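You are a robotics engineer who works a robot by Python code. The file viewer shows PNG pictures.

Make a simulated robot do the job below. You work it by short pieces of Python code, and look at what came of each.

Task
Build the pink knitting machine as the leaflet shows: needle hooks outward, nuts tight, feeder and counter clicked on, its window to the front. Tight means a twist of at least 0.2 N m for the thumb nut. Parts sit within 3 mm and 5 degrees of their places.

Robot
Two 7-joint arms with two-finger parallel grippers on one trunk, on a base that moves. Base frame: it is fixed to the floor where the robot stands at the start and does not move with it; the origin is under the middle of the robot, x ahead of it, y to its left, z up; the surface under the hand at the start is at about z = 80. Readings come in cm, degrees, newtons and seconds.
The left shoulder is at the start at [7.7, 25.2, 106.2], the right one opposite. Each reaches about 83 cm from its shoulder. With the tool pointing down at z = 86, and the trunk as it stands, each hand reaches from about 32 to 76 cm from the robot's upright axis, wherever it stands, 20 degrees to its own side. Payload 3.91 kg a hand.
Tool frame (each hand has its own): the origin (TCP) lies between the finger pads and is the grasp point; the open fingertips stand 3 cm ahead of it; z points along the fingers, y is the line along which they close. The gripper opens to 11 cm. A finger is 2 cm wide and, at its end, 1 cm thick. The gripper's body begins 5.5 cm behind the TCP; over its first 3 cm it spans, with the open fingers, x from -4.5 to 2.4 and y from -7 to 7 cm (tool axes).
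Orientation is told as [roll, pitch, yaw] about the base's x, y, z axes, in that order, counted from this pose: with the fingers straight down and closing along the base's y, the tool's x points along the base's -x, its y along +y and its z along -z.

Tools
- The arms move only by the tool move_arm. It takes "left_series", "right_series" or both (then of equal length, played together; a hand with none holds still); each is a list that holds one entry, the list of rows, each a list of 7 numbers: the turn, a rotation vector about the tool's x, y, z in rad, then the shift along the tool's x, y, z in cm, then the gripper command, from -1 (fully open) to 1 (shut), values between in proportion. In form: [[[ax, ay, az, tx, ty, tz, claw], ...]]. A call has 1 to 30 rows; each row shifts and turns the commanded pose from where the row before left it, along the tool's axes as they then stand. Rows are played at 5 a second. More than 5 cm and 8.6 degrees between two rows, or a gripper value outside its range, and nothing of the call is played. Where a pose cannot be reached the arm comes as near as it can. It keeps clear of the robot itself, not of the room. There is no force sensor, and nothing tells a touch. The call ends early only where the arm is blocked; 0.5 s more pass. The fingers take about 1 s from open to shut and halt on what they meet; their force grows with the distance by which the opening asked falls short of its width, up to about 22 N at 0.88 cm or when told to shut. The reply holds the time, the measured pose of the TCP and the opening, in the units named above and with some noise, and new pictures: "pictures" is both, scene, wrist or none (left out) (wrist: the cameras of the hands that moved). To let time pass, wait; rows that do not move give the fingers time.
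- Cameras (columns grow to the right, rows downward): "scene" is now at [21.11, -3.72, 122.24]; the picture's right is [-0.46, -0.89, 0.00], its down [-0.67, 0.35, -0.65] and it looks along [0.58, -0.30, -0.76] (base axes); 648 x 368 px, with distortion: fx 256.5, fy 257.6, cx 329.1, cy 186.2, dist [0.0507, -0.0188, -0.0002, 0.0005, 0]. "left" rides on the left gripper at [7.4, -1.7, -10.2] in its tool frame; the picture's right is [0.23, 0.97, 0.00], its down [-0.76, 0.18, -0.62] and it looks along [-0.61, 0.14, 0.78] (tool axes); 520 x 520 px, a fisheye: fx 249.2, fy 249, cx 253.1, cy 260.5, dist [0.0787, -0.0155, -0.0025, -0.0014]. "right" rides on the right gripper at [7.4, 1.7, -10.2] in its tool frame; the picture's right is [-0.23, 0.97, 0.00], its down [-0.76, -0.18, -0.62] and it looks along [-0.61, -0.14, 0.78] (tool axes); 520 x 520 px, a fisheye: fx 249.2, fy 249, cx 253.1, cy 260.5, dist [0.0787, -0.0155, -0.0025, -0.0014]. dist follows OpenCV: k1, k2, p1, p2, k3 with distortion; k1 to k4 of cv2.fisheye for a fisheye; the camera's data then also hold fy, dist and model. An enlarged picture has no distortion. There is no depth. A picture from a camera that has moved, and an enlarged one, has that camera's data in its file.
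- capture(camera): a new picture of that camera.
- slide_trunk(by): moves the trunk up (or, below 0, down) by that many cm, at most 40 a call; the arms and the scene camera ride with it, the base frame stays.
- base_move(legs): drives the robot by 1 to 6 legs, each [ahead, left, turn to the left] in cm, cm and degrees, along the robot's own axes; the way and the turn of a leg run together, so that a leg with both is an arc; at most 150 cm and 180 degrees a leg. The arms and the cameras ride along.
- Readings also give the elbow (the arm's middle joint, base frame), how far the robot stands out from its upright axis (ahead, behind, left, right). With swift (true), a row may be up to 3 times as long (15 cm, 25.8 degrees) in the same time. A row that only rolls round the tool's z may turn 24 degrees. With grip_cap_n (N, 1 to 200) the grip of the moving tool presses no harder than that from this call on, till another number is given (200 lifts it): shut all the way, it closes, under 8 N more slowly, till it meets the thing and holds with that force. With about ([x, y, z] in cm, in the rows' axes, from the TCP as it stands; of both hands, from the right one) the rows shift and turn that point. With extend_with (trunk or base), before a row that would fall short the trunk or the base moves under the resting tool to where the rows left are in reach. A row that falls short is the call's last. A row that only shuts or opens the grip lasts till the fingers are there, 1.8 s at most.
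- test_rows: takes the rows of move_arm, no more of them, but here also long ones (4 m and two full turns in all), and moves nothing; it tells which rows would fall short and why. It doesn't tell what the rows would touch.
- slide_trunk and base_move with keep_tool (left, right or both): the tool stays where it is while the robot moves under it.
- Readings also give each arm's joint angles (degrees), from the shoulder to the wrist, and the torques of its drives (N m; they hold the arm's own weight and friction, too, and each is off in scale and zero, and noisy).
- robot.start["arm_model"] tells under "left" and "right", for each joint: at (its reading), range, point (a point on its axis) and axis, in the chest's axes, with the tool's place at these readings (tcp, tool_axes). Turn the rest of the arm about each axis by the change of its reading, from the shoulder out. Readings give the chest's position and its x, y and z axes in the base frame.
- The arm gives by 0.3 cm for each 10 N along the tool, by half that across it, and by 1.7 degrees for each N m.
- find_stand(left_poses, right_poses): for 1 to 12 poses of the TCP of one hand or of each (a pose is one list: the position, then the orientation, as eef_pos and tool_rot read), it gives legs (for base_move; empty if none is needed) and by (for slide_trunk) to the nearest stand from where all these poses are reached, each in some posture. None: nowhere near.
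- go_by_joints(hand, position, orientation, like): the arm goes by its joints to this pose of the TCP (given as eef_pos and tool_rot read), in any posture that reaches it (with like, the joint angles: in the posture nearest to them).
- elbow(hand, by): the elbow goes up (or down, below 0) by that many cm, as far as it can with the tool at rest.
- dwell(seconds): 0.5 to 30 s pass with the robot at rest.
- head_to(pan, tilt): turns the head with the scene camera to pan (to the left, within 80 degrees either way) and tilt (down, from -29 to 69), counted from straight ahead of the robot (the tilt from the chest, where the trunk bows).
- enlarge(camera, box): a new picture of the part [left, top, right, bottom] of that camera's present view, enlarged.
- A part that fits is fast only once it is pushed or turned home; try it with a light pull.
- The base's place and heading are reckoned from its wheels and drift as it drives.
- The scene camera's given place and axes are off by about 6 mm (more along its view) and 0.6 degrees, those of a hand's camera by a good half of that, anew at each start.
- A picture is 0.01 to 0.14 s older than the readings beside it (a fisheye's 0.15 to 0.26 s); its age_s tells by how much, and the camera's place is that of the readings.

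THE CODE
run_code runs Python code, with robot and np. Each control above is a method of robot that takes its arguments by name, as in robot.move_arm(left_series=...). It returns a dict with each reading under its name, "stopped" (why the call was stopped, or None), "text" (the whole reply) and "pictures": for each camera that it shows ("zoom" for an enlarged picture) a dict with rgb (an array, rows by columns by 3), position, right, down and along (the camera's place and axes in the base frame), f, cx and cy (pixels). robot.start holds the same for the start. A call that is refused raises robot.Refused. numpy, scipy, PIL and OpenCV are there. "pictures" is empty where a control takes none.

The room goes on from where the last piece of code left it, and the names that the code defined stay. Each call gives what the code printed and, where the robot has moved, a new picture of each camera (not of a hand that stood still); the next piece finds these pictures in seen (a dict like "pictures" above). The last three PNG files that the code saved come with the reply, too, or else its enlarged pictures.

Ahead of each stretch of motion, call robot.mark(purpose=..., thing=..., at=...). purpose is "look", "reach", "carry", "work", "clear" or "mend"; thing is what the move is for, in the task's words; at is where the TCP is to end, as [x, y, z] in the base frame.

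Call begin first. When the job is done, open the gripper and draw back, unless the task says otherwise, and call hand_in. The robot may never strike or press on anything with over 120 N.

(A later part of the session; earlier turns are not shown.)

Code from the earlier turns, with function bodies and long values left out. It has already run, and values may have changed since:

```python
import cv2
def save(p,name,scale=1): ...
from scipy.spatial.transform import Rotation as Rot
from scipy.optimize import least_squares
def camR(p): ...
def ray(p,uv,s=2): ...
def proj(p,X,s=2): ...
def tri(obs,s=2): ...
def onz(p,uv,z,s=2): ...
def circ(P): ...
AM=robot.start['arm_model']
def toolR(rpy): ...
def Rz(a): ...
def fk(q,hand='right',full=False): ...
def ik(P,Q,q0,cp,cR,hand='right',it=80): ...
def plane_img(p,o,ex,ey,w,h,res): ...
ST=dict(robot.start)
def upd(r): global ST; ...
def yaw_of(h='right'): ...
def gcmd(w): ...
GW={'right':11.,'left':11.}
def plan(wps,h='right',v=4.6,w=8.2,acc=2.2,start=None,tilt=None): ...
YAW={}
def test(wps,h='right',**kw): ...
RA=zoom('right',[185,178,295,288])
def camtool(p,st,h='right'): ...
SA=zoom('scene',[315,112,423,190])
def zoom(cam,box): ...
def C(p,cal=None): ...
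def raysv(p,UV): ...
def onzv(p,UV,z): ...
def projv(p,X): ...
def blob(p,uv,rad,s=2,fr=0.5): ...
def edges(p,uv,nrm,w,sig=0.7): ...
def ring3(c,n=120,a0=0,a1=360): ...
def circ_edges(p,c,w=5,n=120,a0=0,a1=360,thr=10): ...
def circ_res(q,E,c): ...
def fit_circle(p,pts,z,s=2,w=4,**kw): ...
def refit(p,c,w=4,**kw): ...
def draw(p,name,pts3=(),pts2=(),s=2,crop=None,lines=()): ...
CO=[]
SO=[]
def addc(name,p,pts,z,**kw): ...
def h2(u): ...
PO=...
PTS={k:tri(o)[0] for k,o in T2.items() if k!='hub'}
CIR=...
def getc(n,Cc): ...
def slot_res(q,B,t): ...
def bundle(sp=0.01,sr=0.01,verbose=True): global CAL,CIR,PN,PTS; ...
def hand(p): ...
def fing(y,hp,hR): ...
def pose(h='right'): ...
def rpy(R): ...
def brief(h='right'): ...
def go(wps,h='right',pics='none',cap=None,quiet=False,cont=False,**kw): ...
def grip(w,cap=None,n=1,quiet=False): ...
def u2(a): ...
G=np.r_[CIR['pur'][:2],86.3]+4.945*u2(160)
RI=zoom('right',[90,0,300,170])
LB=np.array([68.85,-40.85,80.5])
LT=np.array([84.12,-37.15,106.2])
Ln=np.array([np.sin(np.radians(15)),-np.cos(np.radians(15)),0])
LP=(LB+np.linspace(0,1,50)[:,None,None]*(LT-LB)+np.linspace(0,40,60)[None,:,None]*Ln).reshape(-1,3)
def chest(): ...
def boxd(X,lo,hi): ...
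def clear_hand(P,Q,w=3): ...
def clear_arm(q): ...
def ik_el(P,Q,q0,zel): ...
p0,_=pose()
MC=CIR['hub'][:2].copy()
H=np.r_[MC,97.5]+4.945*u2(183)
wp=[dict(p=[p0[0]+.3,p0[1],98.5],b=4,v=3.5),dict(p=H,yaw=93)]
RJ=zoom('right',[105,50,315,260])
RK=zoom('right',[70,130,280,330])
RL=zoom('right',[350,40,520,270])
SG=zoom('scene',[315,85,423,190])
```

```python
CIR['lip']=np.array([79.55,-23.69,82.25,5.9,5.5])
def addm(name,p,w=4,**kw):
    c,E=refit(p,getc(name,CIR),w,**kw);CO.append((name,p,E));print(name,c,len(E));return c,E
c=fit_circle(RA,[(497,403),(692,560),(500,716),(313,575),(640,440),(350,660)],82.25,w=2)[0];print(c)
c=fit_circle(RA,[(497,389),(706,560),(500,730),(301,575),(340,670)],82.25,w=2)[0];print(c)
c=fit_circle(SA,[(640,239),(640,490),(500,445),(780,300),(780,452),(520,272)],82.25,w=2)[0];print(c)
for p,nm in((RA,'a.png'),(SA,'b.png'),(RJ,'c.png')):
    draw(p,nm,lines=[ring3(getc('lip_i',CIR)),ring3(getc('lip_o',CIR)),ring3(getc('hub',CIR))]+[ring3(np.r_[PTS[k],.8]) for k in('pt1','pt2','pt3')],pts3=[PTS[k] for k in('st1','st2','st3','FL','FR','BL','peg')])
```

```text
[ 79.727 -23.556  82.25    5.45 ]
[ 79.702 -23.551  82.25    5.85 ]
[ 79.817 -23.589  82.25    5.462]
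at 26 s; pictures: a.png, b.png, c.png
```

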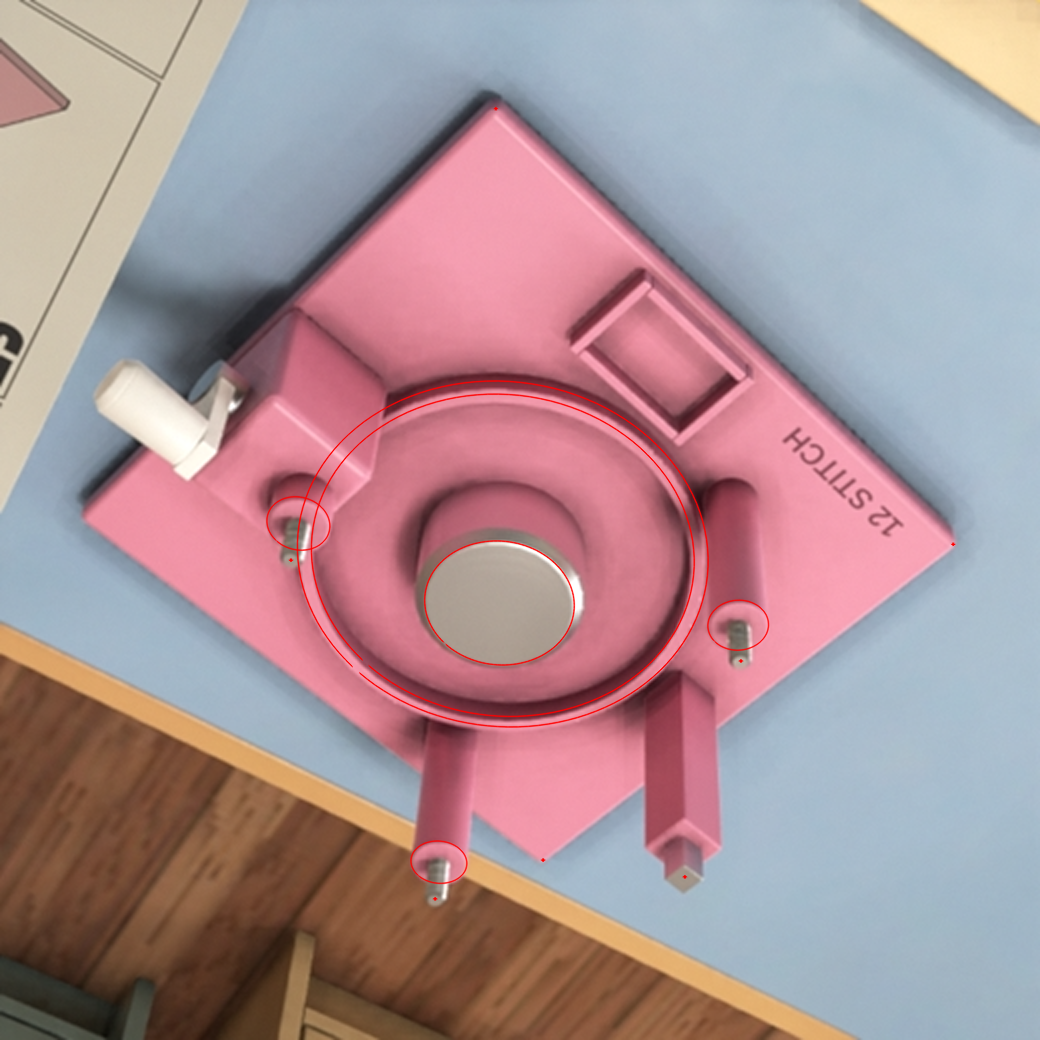

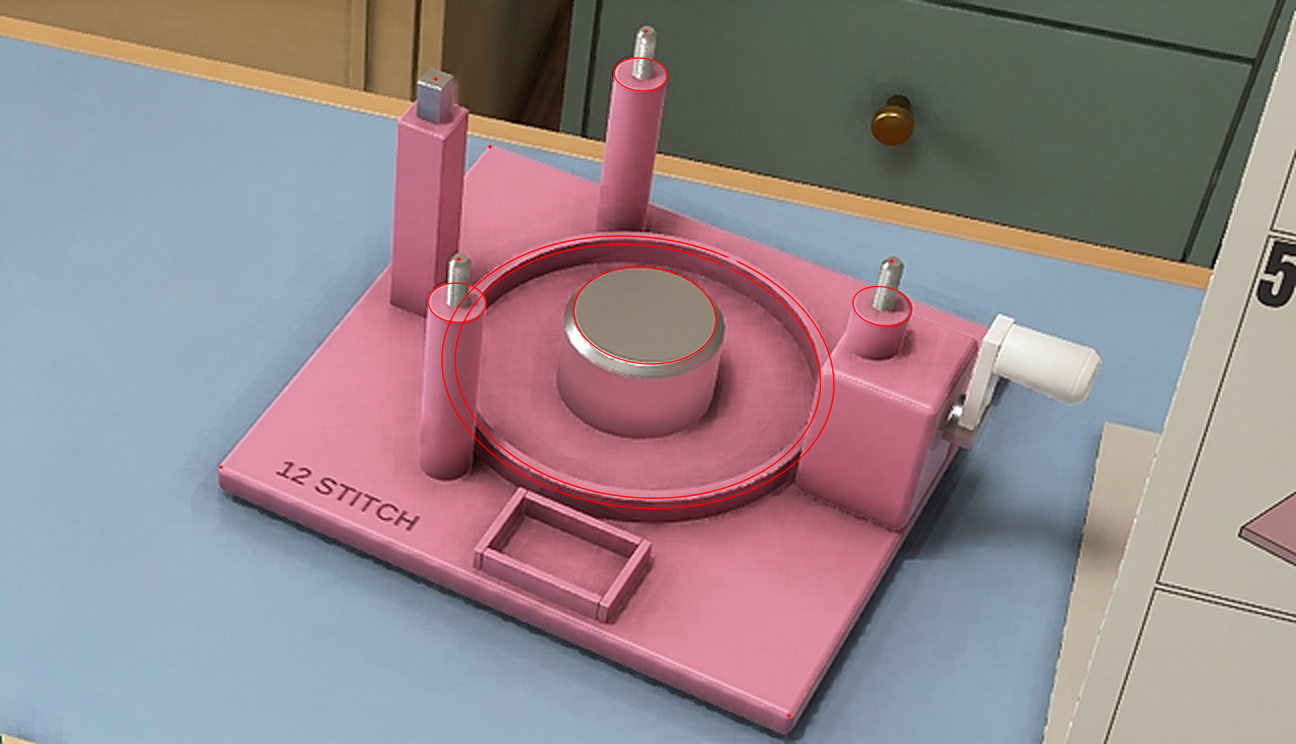

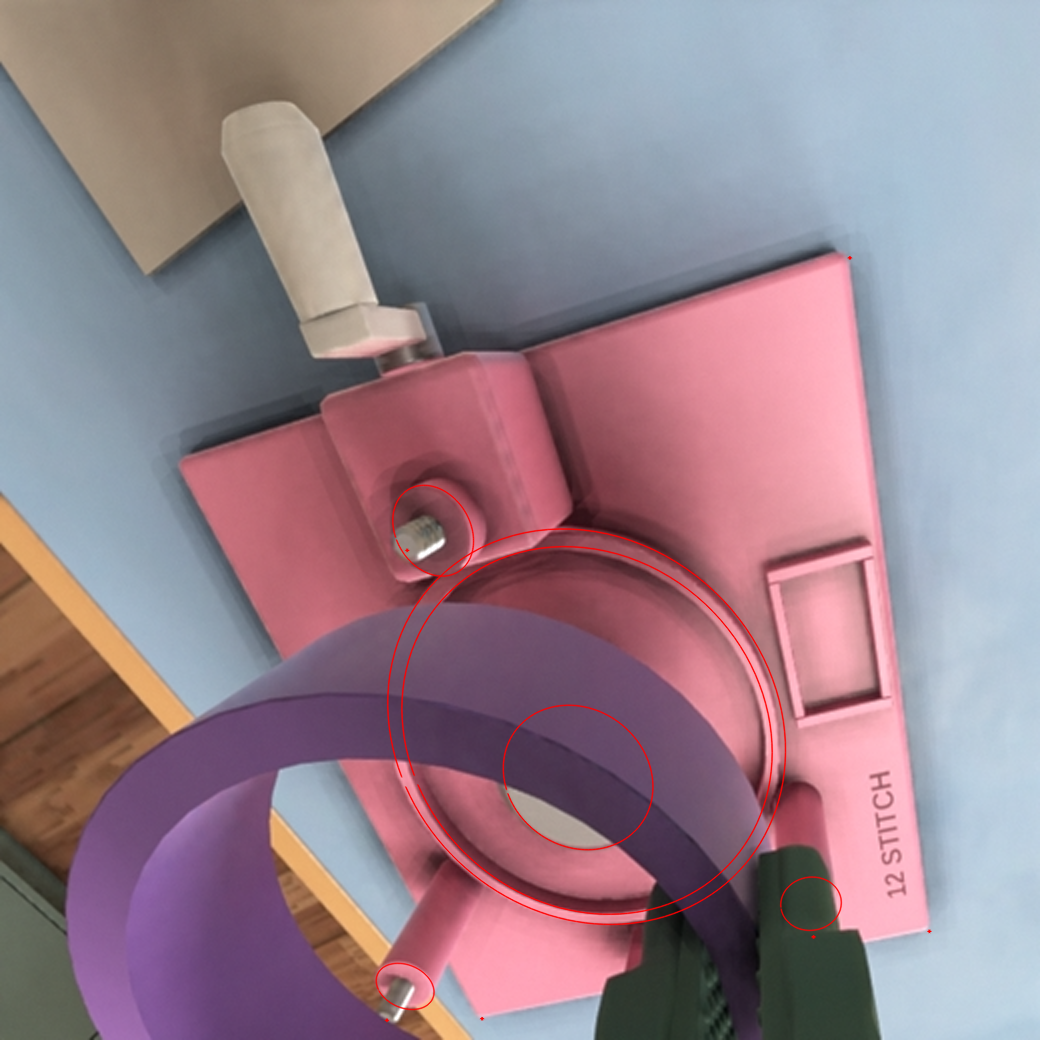

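```python
CIR['lip']=np.array([79.6,-23.66,82.45,5.83,5.44])
addm('lip_i',RA,2.5);addm('lip_o',RA,2.5);addm('lip_i',SA,2.5);addm('lip_i',SG,2.5);addm('hub',SG,3)
for nm in('lip_i','lip_o'):
    E=np.r_[circ_edges(RJ,getc(nm,CIR),3,60,165,255,thr=6),circ_edges(RJ,getc(nm,CIR),3,50,5,85,thr=6)];CO.append((nm,RJ,E))
PO+=[('st3',RJ,h2((406,543)),.5),('FR',RJ,h2((846,257)),.3),('FL',RJ,h2((928,929)),.3),('BL',RJ,h2((479,1016)),.3),('pt2',RJ,h2((405,984)),.4),('st3',SG,h2((830,384)),.4),('st1',SG,h2((508,381)),.4)]
hp,hR=hand(RK)
CIR['held']=np.r_[hp[:2]+4.945*u2(3)[:2],hp[2]-.5,5.38,4.6]
addc('held_o',RK,[(149,530),(470,291),(200,395),(260,780),(530,918),(800,410)],97.15,a0=-140,a1=95)
addc('held_i',RK,[(217,570),(490,365),(300,420),(320,775),(600,898),(760,450)],97.15,a0=-140,a1=95)
addc('held_o',SG,[(870,160),(760,69),(720,246),(549,170),(820,225)],97.15,a0=-150,a1=20,w=3)
addc('held_i',SG,[(847,160),(750,85),(720,230),(800,214),(577,150)],97.15,a0=-150,a1=20,w=3)
t=CIR['teal'];U=projv(C(RL),ring3(np.r_[t[:3],t[5]],12,t[6],t[6]+360));draw(RL,'a.png',pts2=[U],pts3=[PTS[k] for k in('earA','earB','earC','nut1','nut2','nut3')])
draw(RJ,'b.png',pts2=[E for n,p,E in CO if p is RJ]);draw(RK,'c.png',pts2=[E for n,p,E in CO if p is RK])
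```

```text
lip_i [ 79.629 -23.644  82.45    5.43 ] 104
lip_o [ 79.605 -23.64   82.45    5.828] 99
lip_i [ 79.619 -23.672  82.45    5.441] 95
lip_i [ 79.669 -23.626  82.45    5.444] 95
hub [ 79.592 -23.648  84.316   2.103] 116
held_o [ 79.375 -24.414  97.15    5.477] 100
held_i [ 79.396 -24.414  97.15    4.668] 102
held_o [ 79.593 -24.307  97.15    5.516] 83
held_i [ 79.658 -24.369  97.15    4.639] 58
at 26 s; pictures: a.png, b.png, c.png
```

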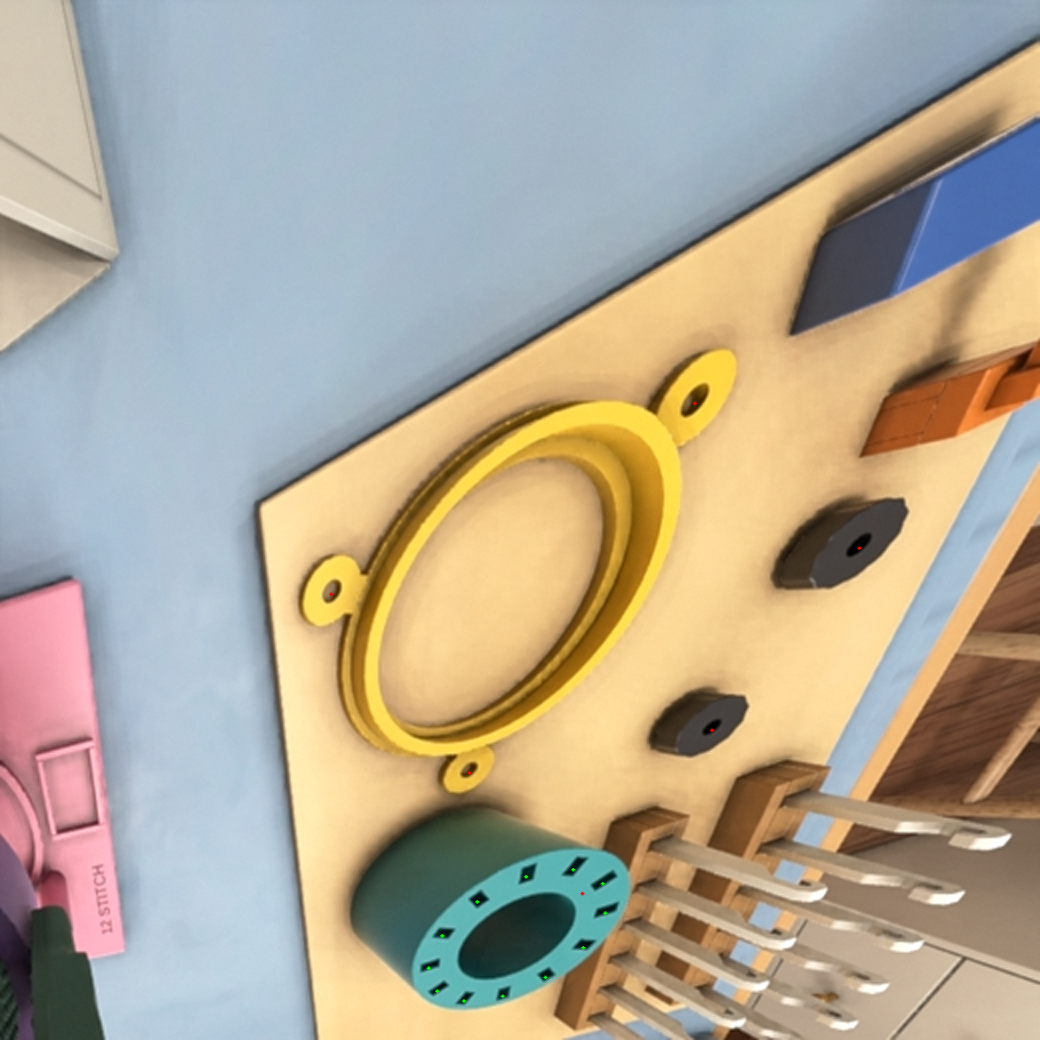

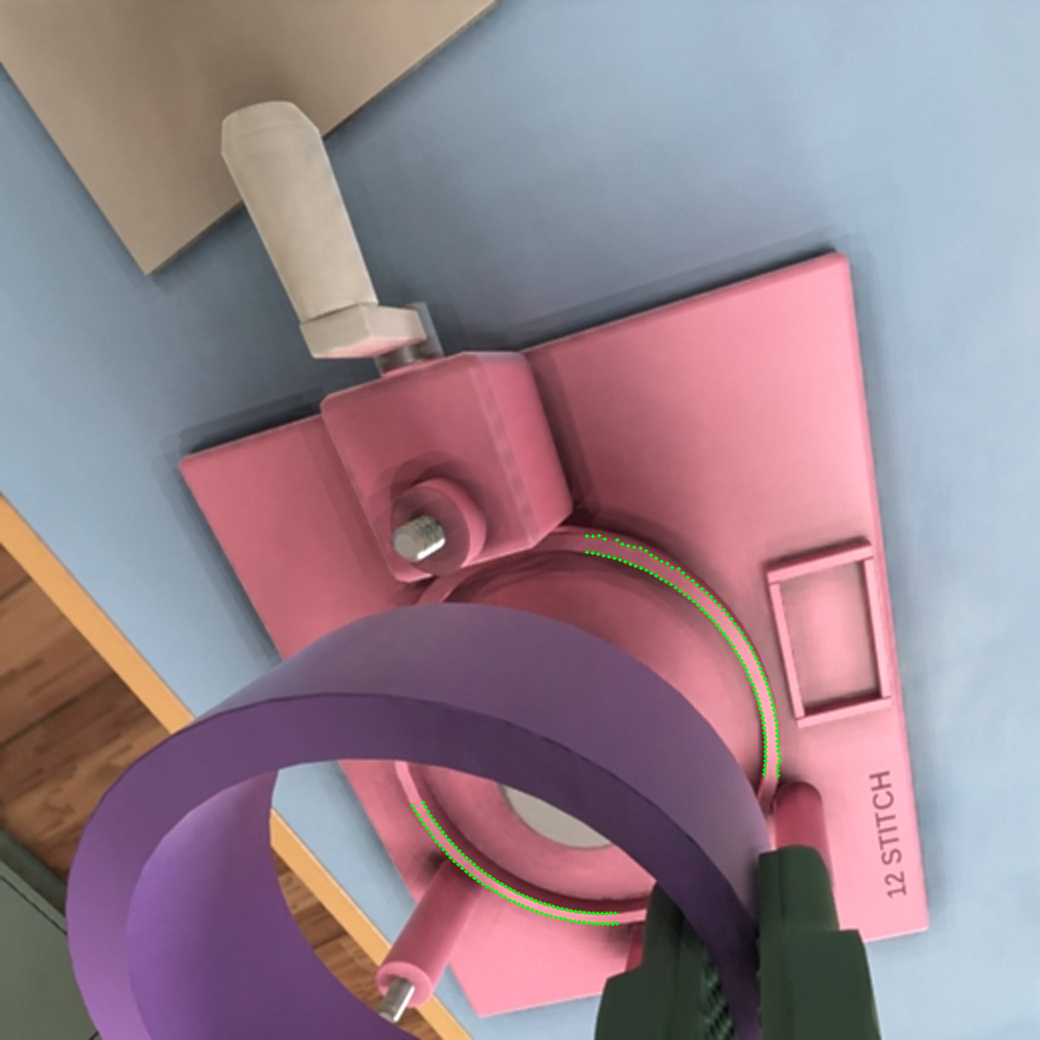

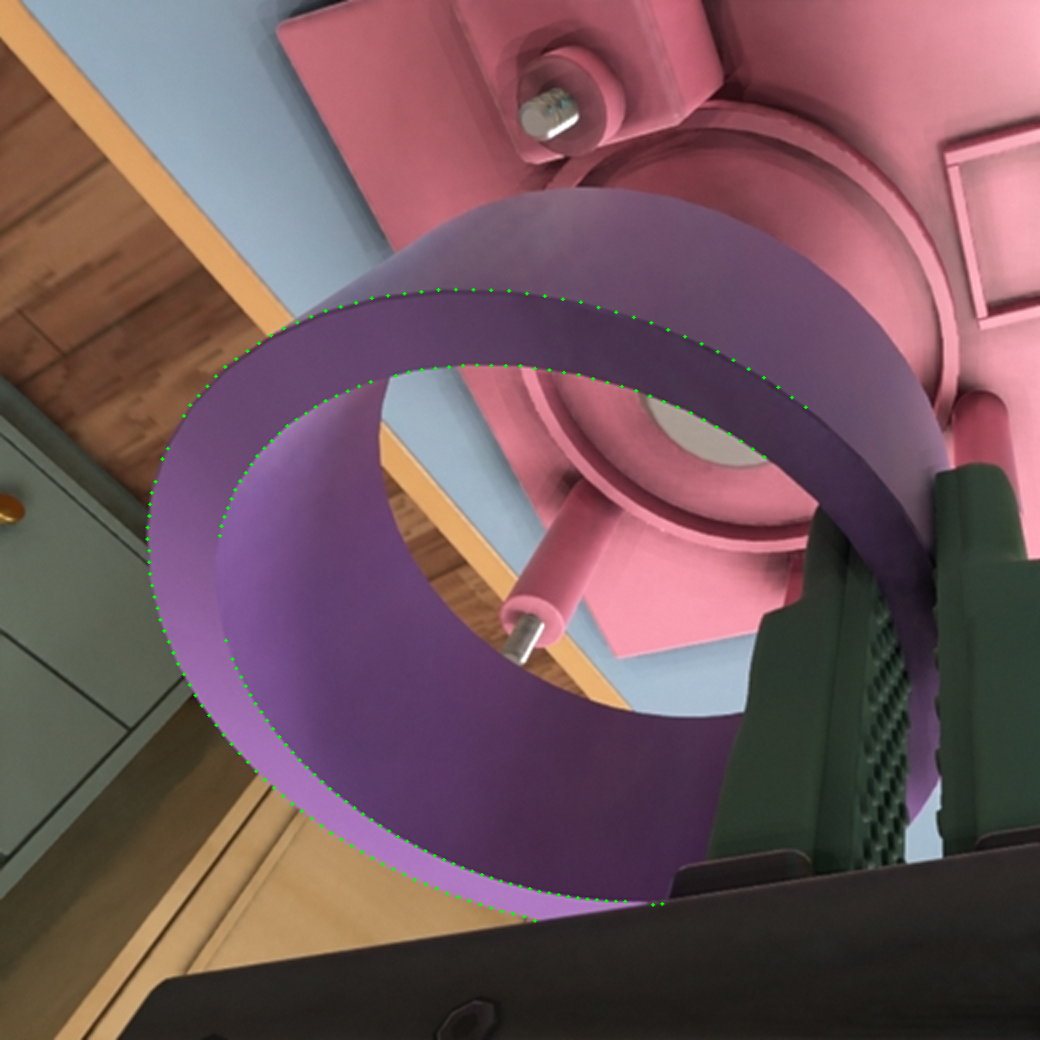

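```python
HO=[o for o in CO if o[0].startswith('held')];CO=[o for o in CO if not o[0].startswith('held')];CIR.pop('held')
SO.append((RL,np.array([blob(RL,u,7,s=1,fr=.5) for u in U[[0,1,2,3,8,9,10,11]]])))
PO+=[('earA',RL,h2((332,592)),.6),('earB',RL,h2((696,400)),.6),('earC',RL,h2((469,769)),.6),('nut1',RL,blob(RL,(860,545),11),1),('nut2',RL,blob(RL,(712,726),8),1),('matfar',RL,h2((259,504)),.3)]
EXTRA=[lambda P,c:np.r_[(c['lip'][:2]-c['hub'][:2])/.01,((P['st1']+P['st2']+P['st3'])[:2]/3-c['hub'][:2])/.02,(P['st1']-P['pt1'])[:2]/.02,(P['st2']-P['pt2'])[:2]/.02,(P['st3']-P['pt3'])[:2]/.02]]
bundle()
def tcirc_res(q,E,x,r,dz):
    Rr=Rot.from_rotvec([x[3],x[4],0],degrees=True).as_matrix()
    q2=dict(q);q2['position']=Rr.T@(q['position']-x[:3])
    for k in('right','down','along'):q2[k]=Rr.T@q[k]
    return circ_res(q2,E,np.array([0,0,dz,r]))
def tring(x,r,dz,n=120,a0=0,a1=360):
    Rr=Rot.from_rotvec([x[3],x[4],0],degrees=True).as_matrix();return ring3([0,0,dz,r],n,a0,a1)@Rr.T+x[:3]
def tedges(p,x,r,dz,a0,a1,w=4,n=60,thr=8):
    q=C(p);uv=projv(q,tring(x,r,dz,n,a0,a1));t=projv(q,tring(x,r,dz,n,a0+.1,a1+.1))-uv;t/=np.linalg.norm(t,axis=1)[:,None]
    e,s=edges(p,uv,np.c_[-t[:,1],t[:,0]],w);return e[s>thr]
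ro,ri=CIR['pur'][3:5]
def fitring(obs,x0):
    f=lambda x:np.concatenate([tcirc_res(C(p),E,x,r,-x[5]*b) for p,E,r,b in obs]+[[(x[5]-5)/.1]])
    s=least_squares(f,x0,loss='cauchy',f_scale=.5);print(s.x,np.median(abs(s.fun)));return s.x
obs=[(p,E,ro if n=='held_o' else ri,0) for n,p,E in HO]
x=fitring(obs[:2],np.r_[79.4,-24.4,97.3,0,0,5])
obs2=obs[:2]+[(RK,tedges(RK,x,ro,-5,-150,-50,8),ro,1),(RK,tedges(RK,x,ri,-5,-20,100,8),ri,1)]
x=fitring(obs2,x);XH=x
x2=fitring(obs2+obs[2:]+[(SG,tedges(SG,x,ro,-5,130,280,4),ro,1)],x)
draw(RK,'a.png',pts2=[o[1] for o in obs2]);draw(SG,'b.png',lines=[tring(x,ro,0),tring(x,ri,0),tring(x,ro,-x[5])])
```

```text
cost 92.19554458434918 1151
scene [ 0.69   0.295 -0.618  0.39  -0.614 -0.241] +- [0.08  0.106 0.079 0.05  0.047 0.035]
right [-0.183  0.094  0.253 -0.021  0.175 -0.184] +- [0.061 0.08  0.086 0.034 0.029 0.041]
left [-0.003 -0.076  0.095 -0.148  0.206 -0.199] +- [0.091 0.107 0.135 0.155 0.141 0.108]
drift [-1.463 -0.302  1.313] +- [0.068 0.075 0.055]
earA [ 60.573 -31.33   81.349] [0.072 0.054 0.118]
earB [ 49.19  -34.419  81.347] [0.072 0.053 0.117]
earC [ 52.243 -23.035  81.343] [0.068 0.054 0.118]
nut1 [ 41.281 -29.268  82.1  ] [0.063 0.048 0.115]
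nut2 [ 42.505 -23.32   82.099] [0.06  0.048 0.114]
nut3 [ 43.997 -15.364  82.098] [0.057 0.047 0.115]
eye [ 41.735 -35.049  83.987] [0.068 0.055 0.125]
st1 [ 73.79  -20.62   89.053] [0.068 0.051 0.118]
st2 [ 85.56  -19.93   89.052] [0.074 0.054 0.118]
st3 [ 80.26  -30.463  89.052] [0.069 0.047 0.119]
pt1 [ 73.791 -20.623  87.469] [0.068 0.052 0.12 ]
pt2 [ 85.559 -19.928  87.468] [0.074 0.054 0.119]
pt3 [ 80.26  -30.468  87.467] [0.071 0.05  0.12 ]
peg [ 79.318 -16.389  89.76 ] [0.152 0.127 0.205]
FL [ 69.888 -15.192  81.12 ] [0.076 0.073 0.135]
FR [ 70.873 -33.468  81.12 ] [0.075 0.054 0.134]
BL [ 87.139 -14.172  81.118] [0.099 0.081 0.135]
matfar [ 63.566 -34.486  80.654] [0.086 0.062 0.138]
matFL [53.44   3.109 80.654] [0.078 0.086 0.14 ]
cnt1 [ 47.039 -37.409  83.259] [0.084 0.08  0.135]
cnt2 [ 43.656 -38.311  83.258] [0.08  0.079 0.135]
pur [47.584 -5.487 85.7    5.384  4.601] [0.052 0.045 0.113 0.006 0.005]
teal [ 51.509 -16.328  86.993   4.523   2.468   3.709  15.073] [0.055 0.045 0.112 0.004 0.004 0.004 0.052]
hub [ 79.875 -23.674  83.954   2.108] [0.063 0.043 0.114 0.006]
lip [ 79.883 -23.675  82.155   5.845   5.449] [0.062 0.042 0.114 0.009 0.007]
[]
[ 79.489 -24.517  97.212  -0.158  -0.121   5.   ] 0.26523675281425113
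[ 79.521 -24.505  97.166  -0.052  -0.358   4.832] 0.2036455786833114
[ 79.528 -24.508  97.155   0.019  -0.42    4.842] 0.2756530102499956
at 26 s; pictures: a.png, b.png
```

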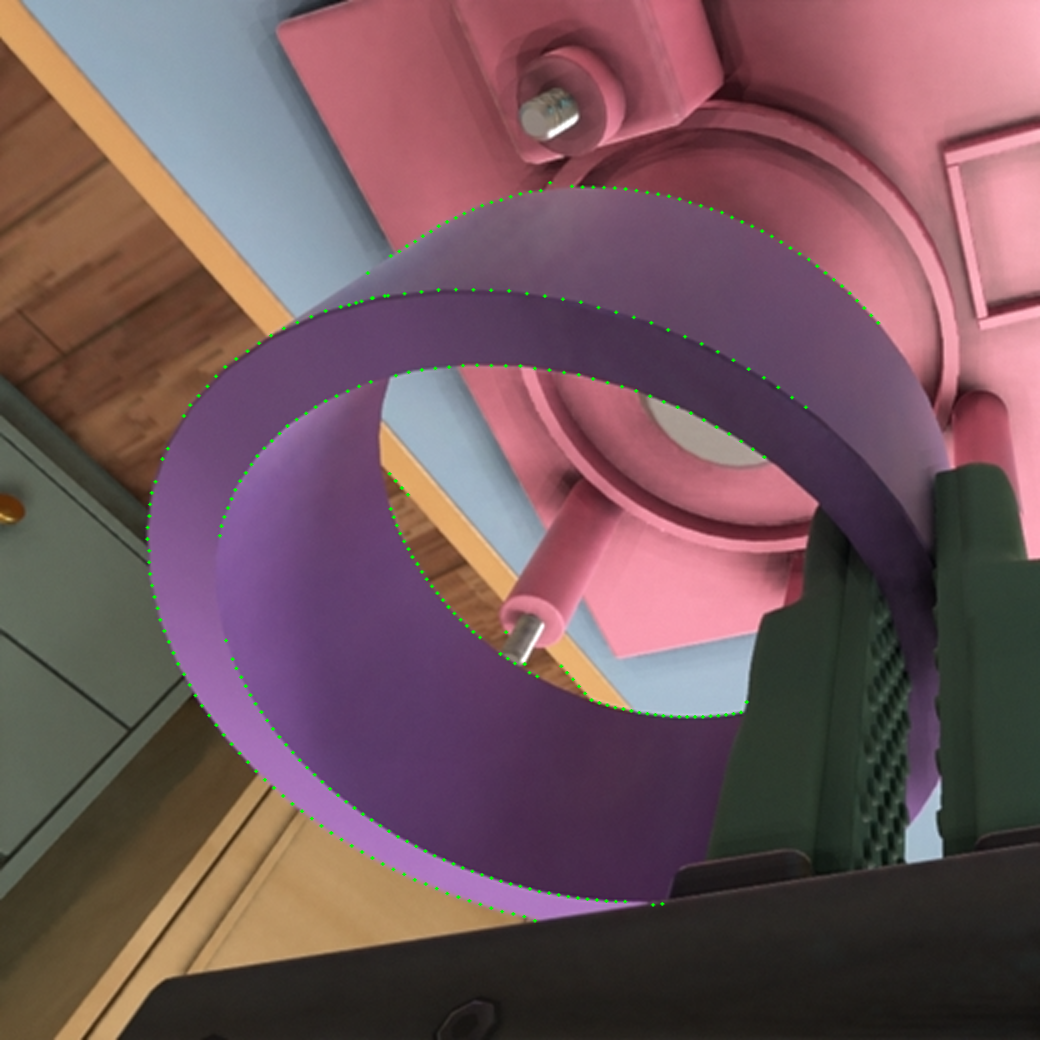

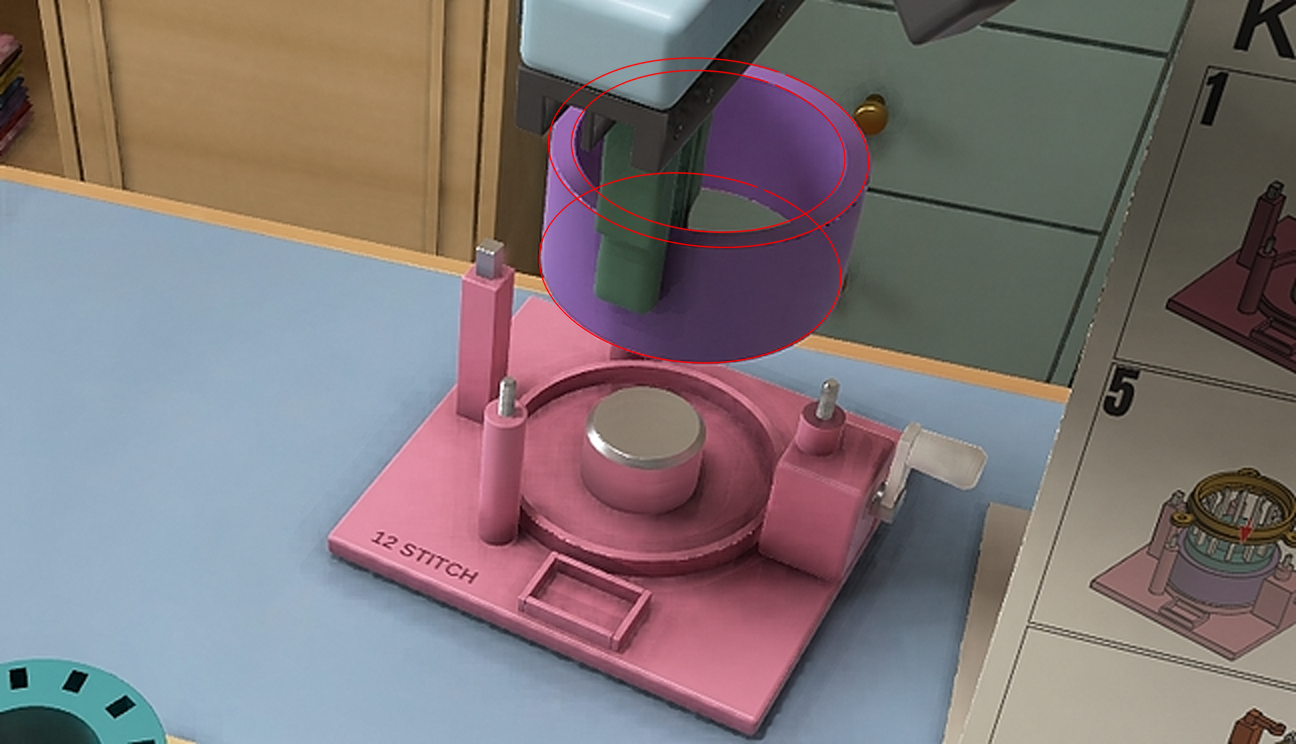

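```python
def TT(p,R):M=np.eye(4);M[:3,:3]=R;M[:3,3]=p;return M
def show(M):return M[:3,3],rpy(M[:3,:3])
M=TT([47.322,-6.62,96.5],toolR([0,0,70]))@np.linalg.inv(TT([47.348,-6.593,96.483],toolR([.101,-.048,69.793])))@TT(G,toolR([0,0,70]));print(show(M))
M=M@np.linalg.inv(TT([42.995,-3.52,86.324],toolR([.15,.09,70.37])))@TT(H,toolR([0,0,93]));print(show(M),H)
MB=TT([42.995,-3.52,86.324],toolR([.15,.09,70.37]))
hp,hR=hand(RK);bot=tring(XH,0,-XH[5],1)[0];PB=hR.T@(bot-hp);print('bottom in tool',PB)
robot.mark(purpose='carry',thing='purple ring, elbow up to clear the leaflet',at=list(hp))
r=upd(robot.elbow(hand='right',by=8));brief()
```

```text
(array([42.751, -3.818, 86.307]), array([-0.101,  0.048, 70.207]))
(array([ 74.26 , -24.326,  97.637]), array([-0.248,  0.058, 92.837])) [ 74.611 -23.947  97.5  ]
bottom in tool [ 0.204 -5.136  5.352]
t 28.0 pos [ 74.385 -24.297  97.865] rpy [-0.23  0.01 92.73] w 0.67 q [135.3, 44.7, -128.8, 84.2, 109.1, -70.5, -0.5] el [72.78, -53.87, 126.13] tq [16.45, -4.7, 7.02, -1.93, -0.03, -0.01, 0.01]
at 28 s; pictures: scene
```

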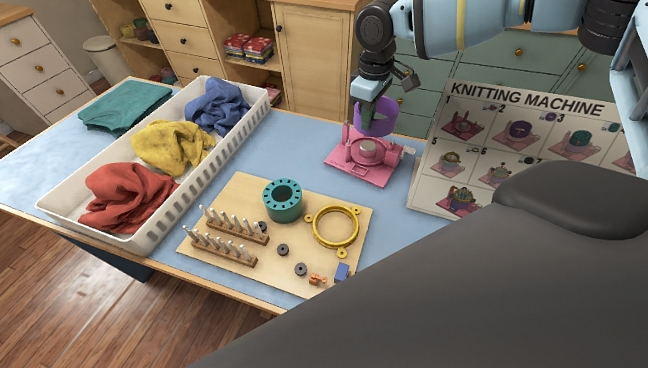

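```python
CMD=M.copy();YAW['right']=93
def apply_rows(rows):
    global CMD
    for r_ in rows: CMD=CMD@TT(r_[3:6],Rot.from_rotvec(r_[:3]).as_matrix())
LOG=[]
def brief(h='right'):
    p,R=pose();c=CMD[:3,3];LOG.append((ST['time'],p,rpy(R),c.copy(),rpy(CMD[:3,:3]),ST['right_joint angles']))
    print('t',ST['time'],'pos',p,'rpy',rpy(R).round(2),'err',(p-c).round(3),Rot.from_matrix(R@CMD[:3,:3].T).as_rotvec(degrees=True).round(2),'w',ST['right_grip_width'],'q',ST['right_joint angles'],'elz',ST['right_elbow'][2],'tq',ST['right_joint torques'],'STOP '+str(ST['stopped']) if ST['stopped'] else '')
def play(rows,cap=None,pics='none'):
    n=int(np.ceil(len(rows)/30));m=int(np.ceil(len(rows)/n))
    for i in range(0,len(rows),m):
        a={'right_series':[rows[i:i+m]],'pictures':pics}
        if cap: a['grip_cap_n']=cap
        r=upd(robot.move_arm(**a));apply_rows(rows[i:i+m])
        if r['stopped'] or 'short' in r['text']: print(r['text']);raise RuntimeError('stopped')
    return r
def go(wps,cap=None,quiet=False,**kw):
    rows,k=plan(wps,'right',start=(CMD[:3,3].copy(),CMD[:3,:3].copy()),**kw)
    YAW['right']=k[5];GW['right']=k[6]
    r=play(rows,cap)
    if not quiet: brief()
    return r
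def test(wps,**kw):
    rows,k=plan(wps,'right',start=(CMD[:3,3].copy(),CMD[:3,:3].copy()),**kw);print(len(rows),robot.test_rows(right_series=[rows[:30]])['text'])
def nudge(dp,drot=(0,0,0),n=1,quiet=False,g=None):
    R=CMD[:3,:3]
    if g is not None:GW['right']=g
    rv=R.T@np.radians(drot)/n;rows=[]
    for i in range(n):
        rows.append([*map(float,rv),*map(float,R.T@np.array(dp,float)/n),gcmd(GW['right'])]);R=R@Rot.from_rotvec(rv).as_matrix()
    YAW['right']+=drot[2];r=play(rows)
    if not quiet:brief()
LC=CIR['lip'][:2].copy()
Tg=np.r_[LC,82.6]-toolR([0,0,93])@PB;print(Tg)
robot.mark(purpose='carry',thing='purple ring',at=list(Tg-[0,0,1.4]))
go([dict(p=np.r_[Tg[:2],95.5],yaw=93,b=1,v=1.5),dict(p=Tg,v=2.2)])
p,R=pose();print('ring bottom',p+R@PB,'lip',LC,clear_arm(ST['right_joint angles']))
```

```text
[ 74.743 -23.741  87.952]
t 29.5 pos [ 74.659 -23.656  87.754] rpy [-0.06  0.06 92.77] err [-0.084  0.085 -0.199] [-0.06 -0.06 -0.23] w 0.67 q [121.3, 43.7, -123.6, 79.3, 102.1, -64.2, -0.1] elz 119.4 tq [16.86, -1.85, 7.11, -1.27, -0.08, 0.01, 0.04] 
ring bottom [ 79.805 -23.616  82.406] lip [ 79.883 -23.675] 4.24944936998814
at 29 s; pictures: scene, right
```

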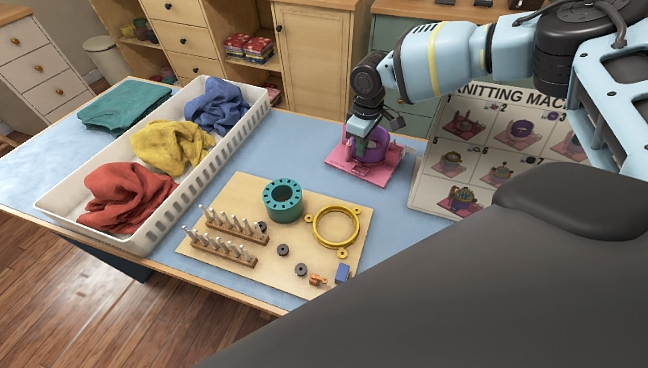

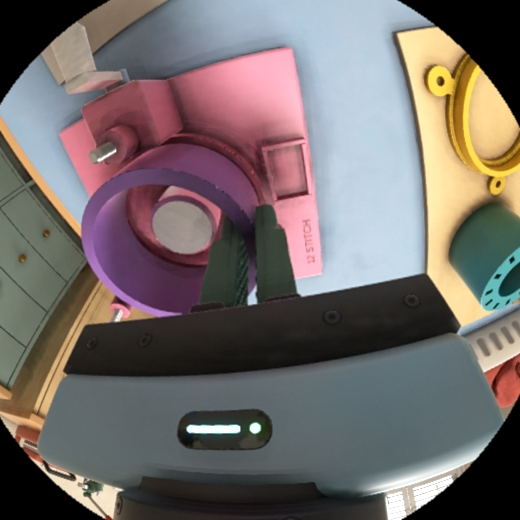

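```python
RM=zoom('right',[110,105,290,285]);SH=zoom('scene',[315,112,423,190])
p,R=hand(RM);b=p+R@PB
c1,E=refit(RM,getc('hub',CIR),5);print('hub',c1,len(E),CIR['hub']);CO.append(('hub',RM,E))
draw(RM,'a.png',lines=[ring3(getc('lip_i',CIR),60,170,290),ring3(getc('lip_o',CIR),60,170,290),ring3(getc('hub',CIR))],pts3=[ring3(np.r_[b,ro],30,170,290)])
draw(SH,'b.png',lines=[ring3(getc('lip_i',CIR),60,150,270),ring3(getc('lip_o',CIR),60,150,270)],pts3=[ring3(np.r_[b,ro],30,150,270)])
RN=zoom('right',[30,20,200,190]);save(RN,'c.png',2)
```

```text
hub [ 79.728 -23.689  83.954   2.094] 60 [ 79.875 -23.674  83.954   2.108]
at 29 s; pictures: a.png, b.png, c.png
```

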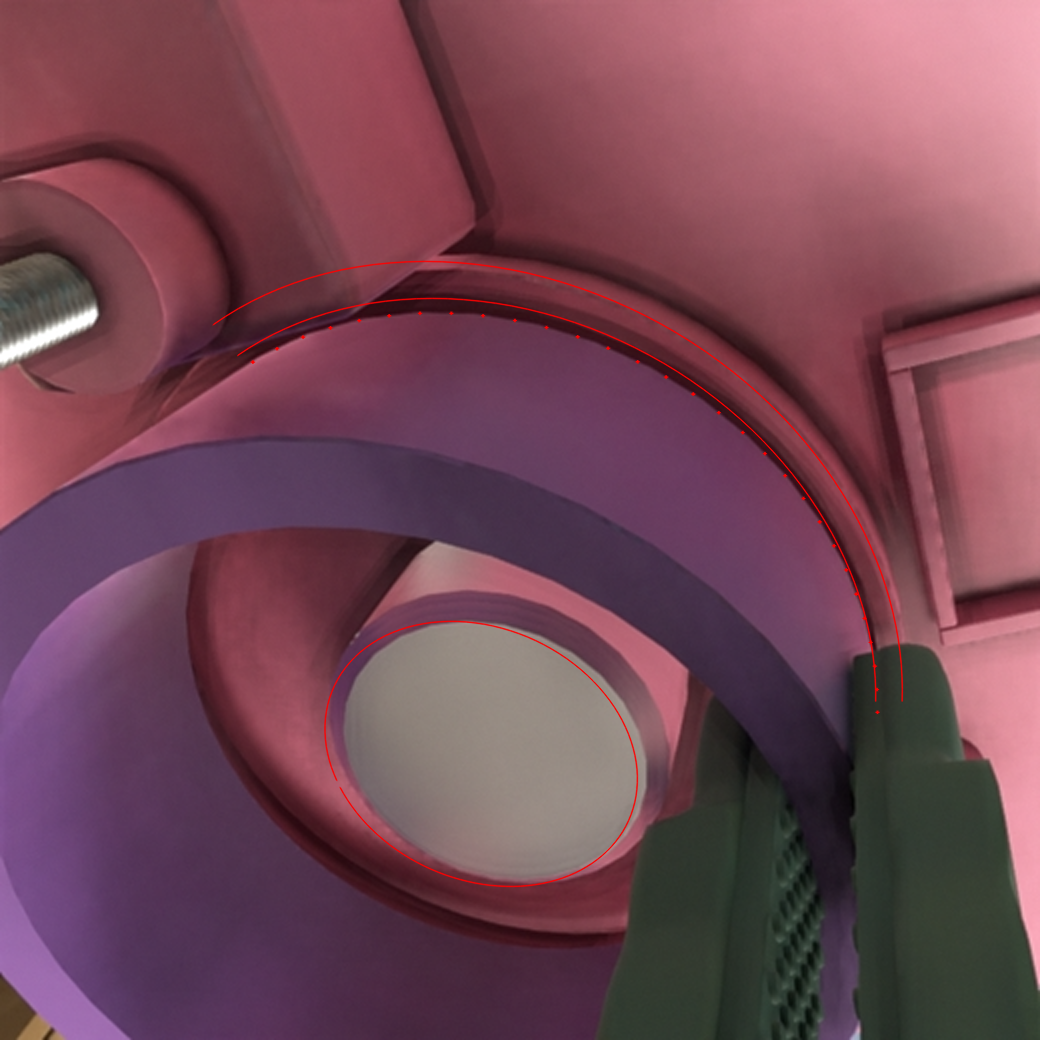

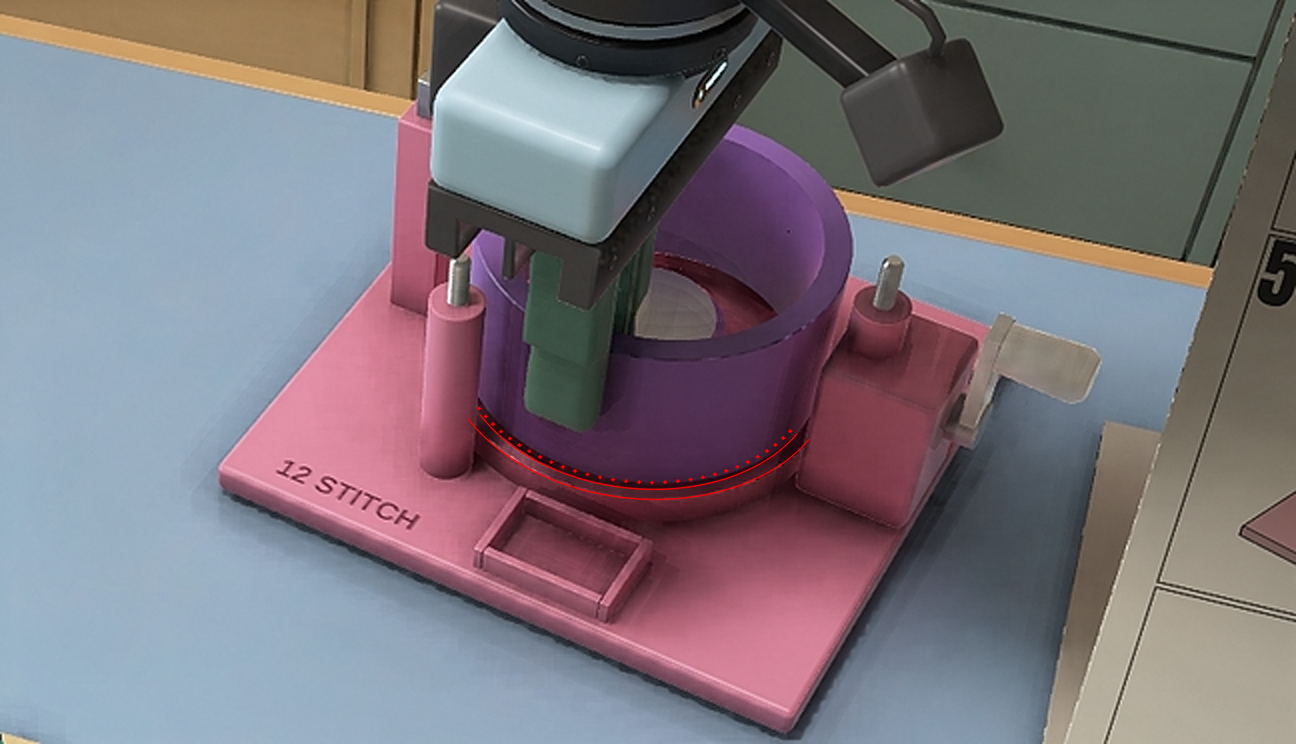

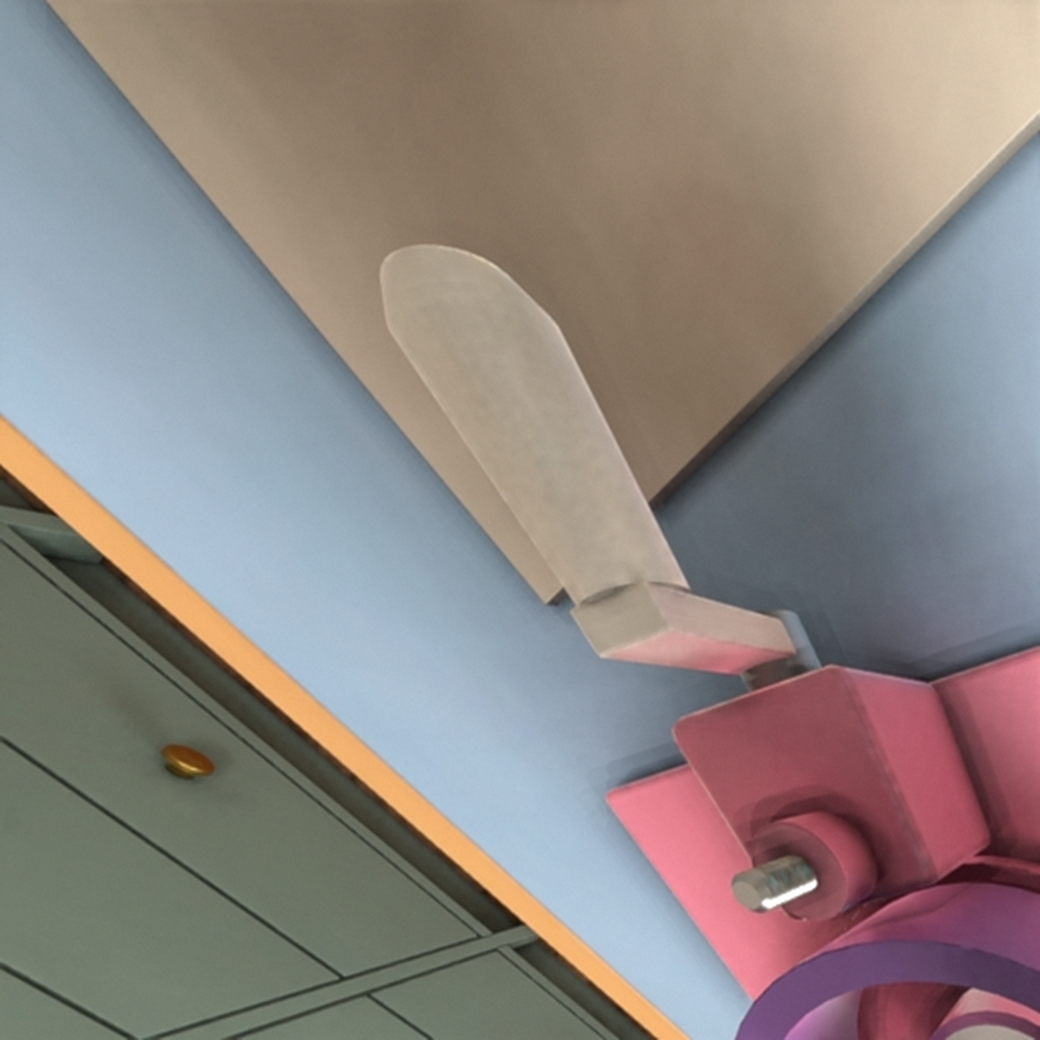

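```python
CO=CO[:-1]
c1,E1=fit_circle(RM,[(345,735),(470,622),(645,790),(520,879),(400,835),(600,680)],83.954,w=3);print('hub',c1,len(E1))
q=C(RM)
print('lip_i',np.round([np.hypot(*(onz(q,u,82.155)[:2]-c1[:2])) for u in [(500,294),(640,331),(760,425),(840,530),(875,630)]],3))
p,R=hand(RM);top=p+R@(PB-[0,0,4.83]);x0=np.r_[top,0,0,4.83]
ob=[(RM,tedges(RM,x0,ro,0,-150,-40,6),ro,0),(RM,tedges(RM,x0,ri,0,-150,-10,6),ri,0),(RM,tedges(RM,x0,ro,-4.83,-170,-75,4),ro,1),(RM,tedges(RM,x0,ri,-4.83,-30,100,5),ri,1)]
xa=fitring(ob,x0);print('ring bottom hand cam',tring(xa,0,-xa[5],1),'pred',p+R@PB)
ob2=[(SH,tedges(SH,x0,ro,0,-150,-10,3),ro,0),(SH,tedges(SH,x0,ri,0,-150,-10,3),ri,0),(SH,tedges(SH,x0,ro,-4.83,150,255,2.5),ro,1)]
f=lambda d:np.concatenate([tcirc_res(C(p_),E,x0+np.r_[d,0,0,0],r,-4.83*b) for p_,E,r,b in ob2]+[d[2:]/.05])
print('scene shift of ring',least_squares(f,np.zeros(3),loss='cauchy',f_scale=.5).x)
for k,u in(('st3',(892,262)),('st1',(459,259)),('FR',(790,714)),('FL',(221,468))):print(k,(projv(C(SH),PTS[k])[0]+.5)*2-.5,(projv(C(SA),PTS[k])[0]+.5)*2-.5)
print(SH['position'],SA['position'],SH['along'],SA['along'])
g1=cv2.cvtColor(SA['rgb'],cv2.COLOR_RGB2GRAY).astype(np.float32);g2=cv2.cvtColor(SH['rgb'],cv2.COLOR_RGB2GRAY).astype(np.float32)
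print(cv2.phaseCorrelate(g1[215:280,100:220],g2[215:280,100:220]),cv2.phaseCorrelate(g1[240:372,220:460],g2[240:372,220:460]))
draw(RM,'a.png',pts2=[o[1] for o in ob]+[E1]);draw(SH,'b.png',pts2=[o[1] for o in ob2])
```

```text
hub [ 79.669 -23.693  83.954   2.046] 102
lip_i [5.473 5.515 5.384 5.362 5.332]
[ 79.797 -23.613  87.233   0.009  -0.197   4.869] 0.1854360813933893
ring bottom hand cam [[ 79.814 -23.612  82.365]] pred [ 79.805 -23.616  82.406]
scene shift of ring [ 0.095 -0.177  0.009]
st3 [891.586 261.114] [891.68  261.097]
st1 [458.424 258.345] [458.576 258.326]
FR [787.672 714.577] [787.803 714.501]
FL [219.631 466.627] [219.804 466.639]
[ 28.61 -44.57 133.97] [ 28.59 -44.58 133.96] [ 0.512  0.341 -0.788] [ 0.512  0.341 -0.788]
((0.06544080153624776, -0.6864333086527097), 0.9060626648090504) ((-0.12253876157657828, 0.619738053473867), 0.7195198822021485)
at 29 s; pictures: a.png, b.png
```

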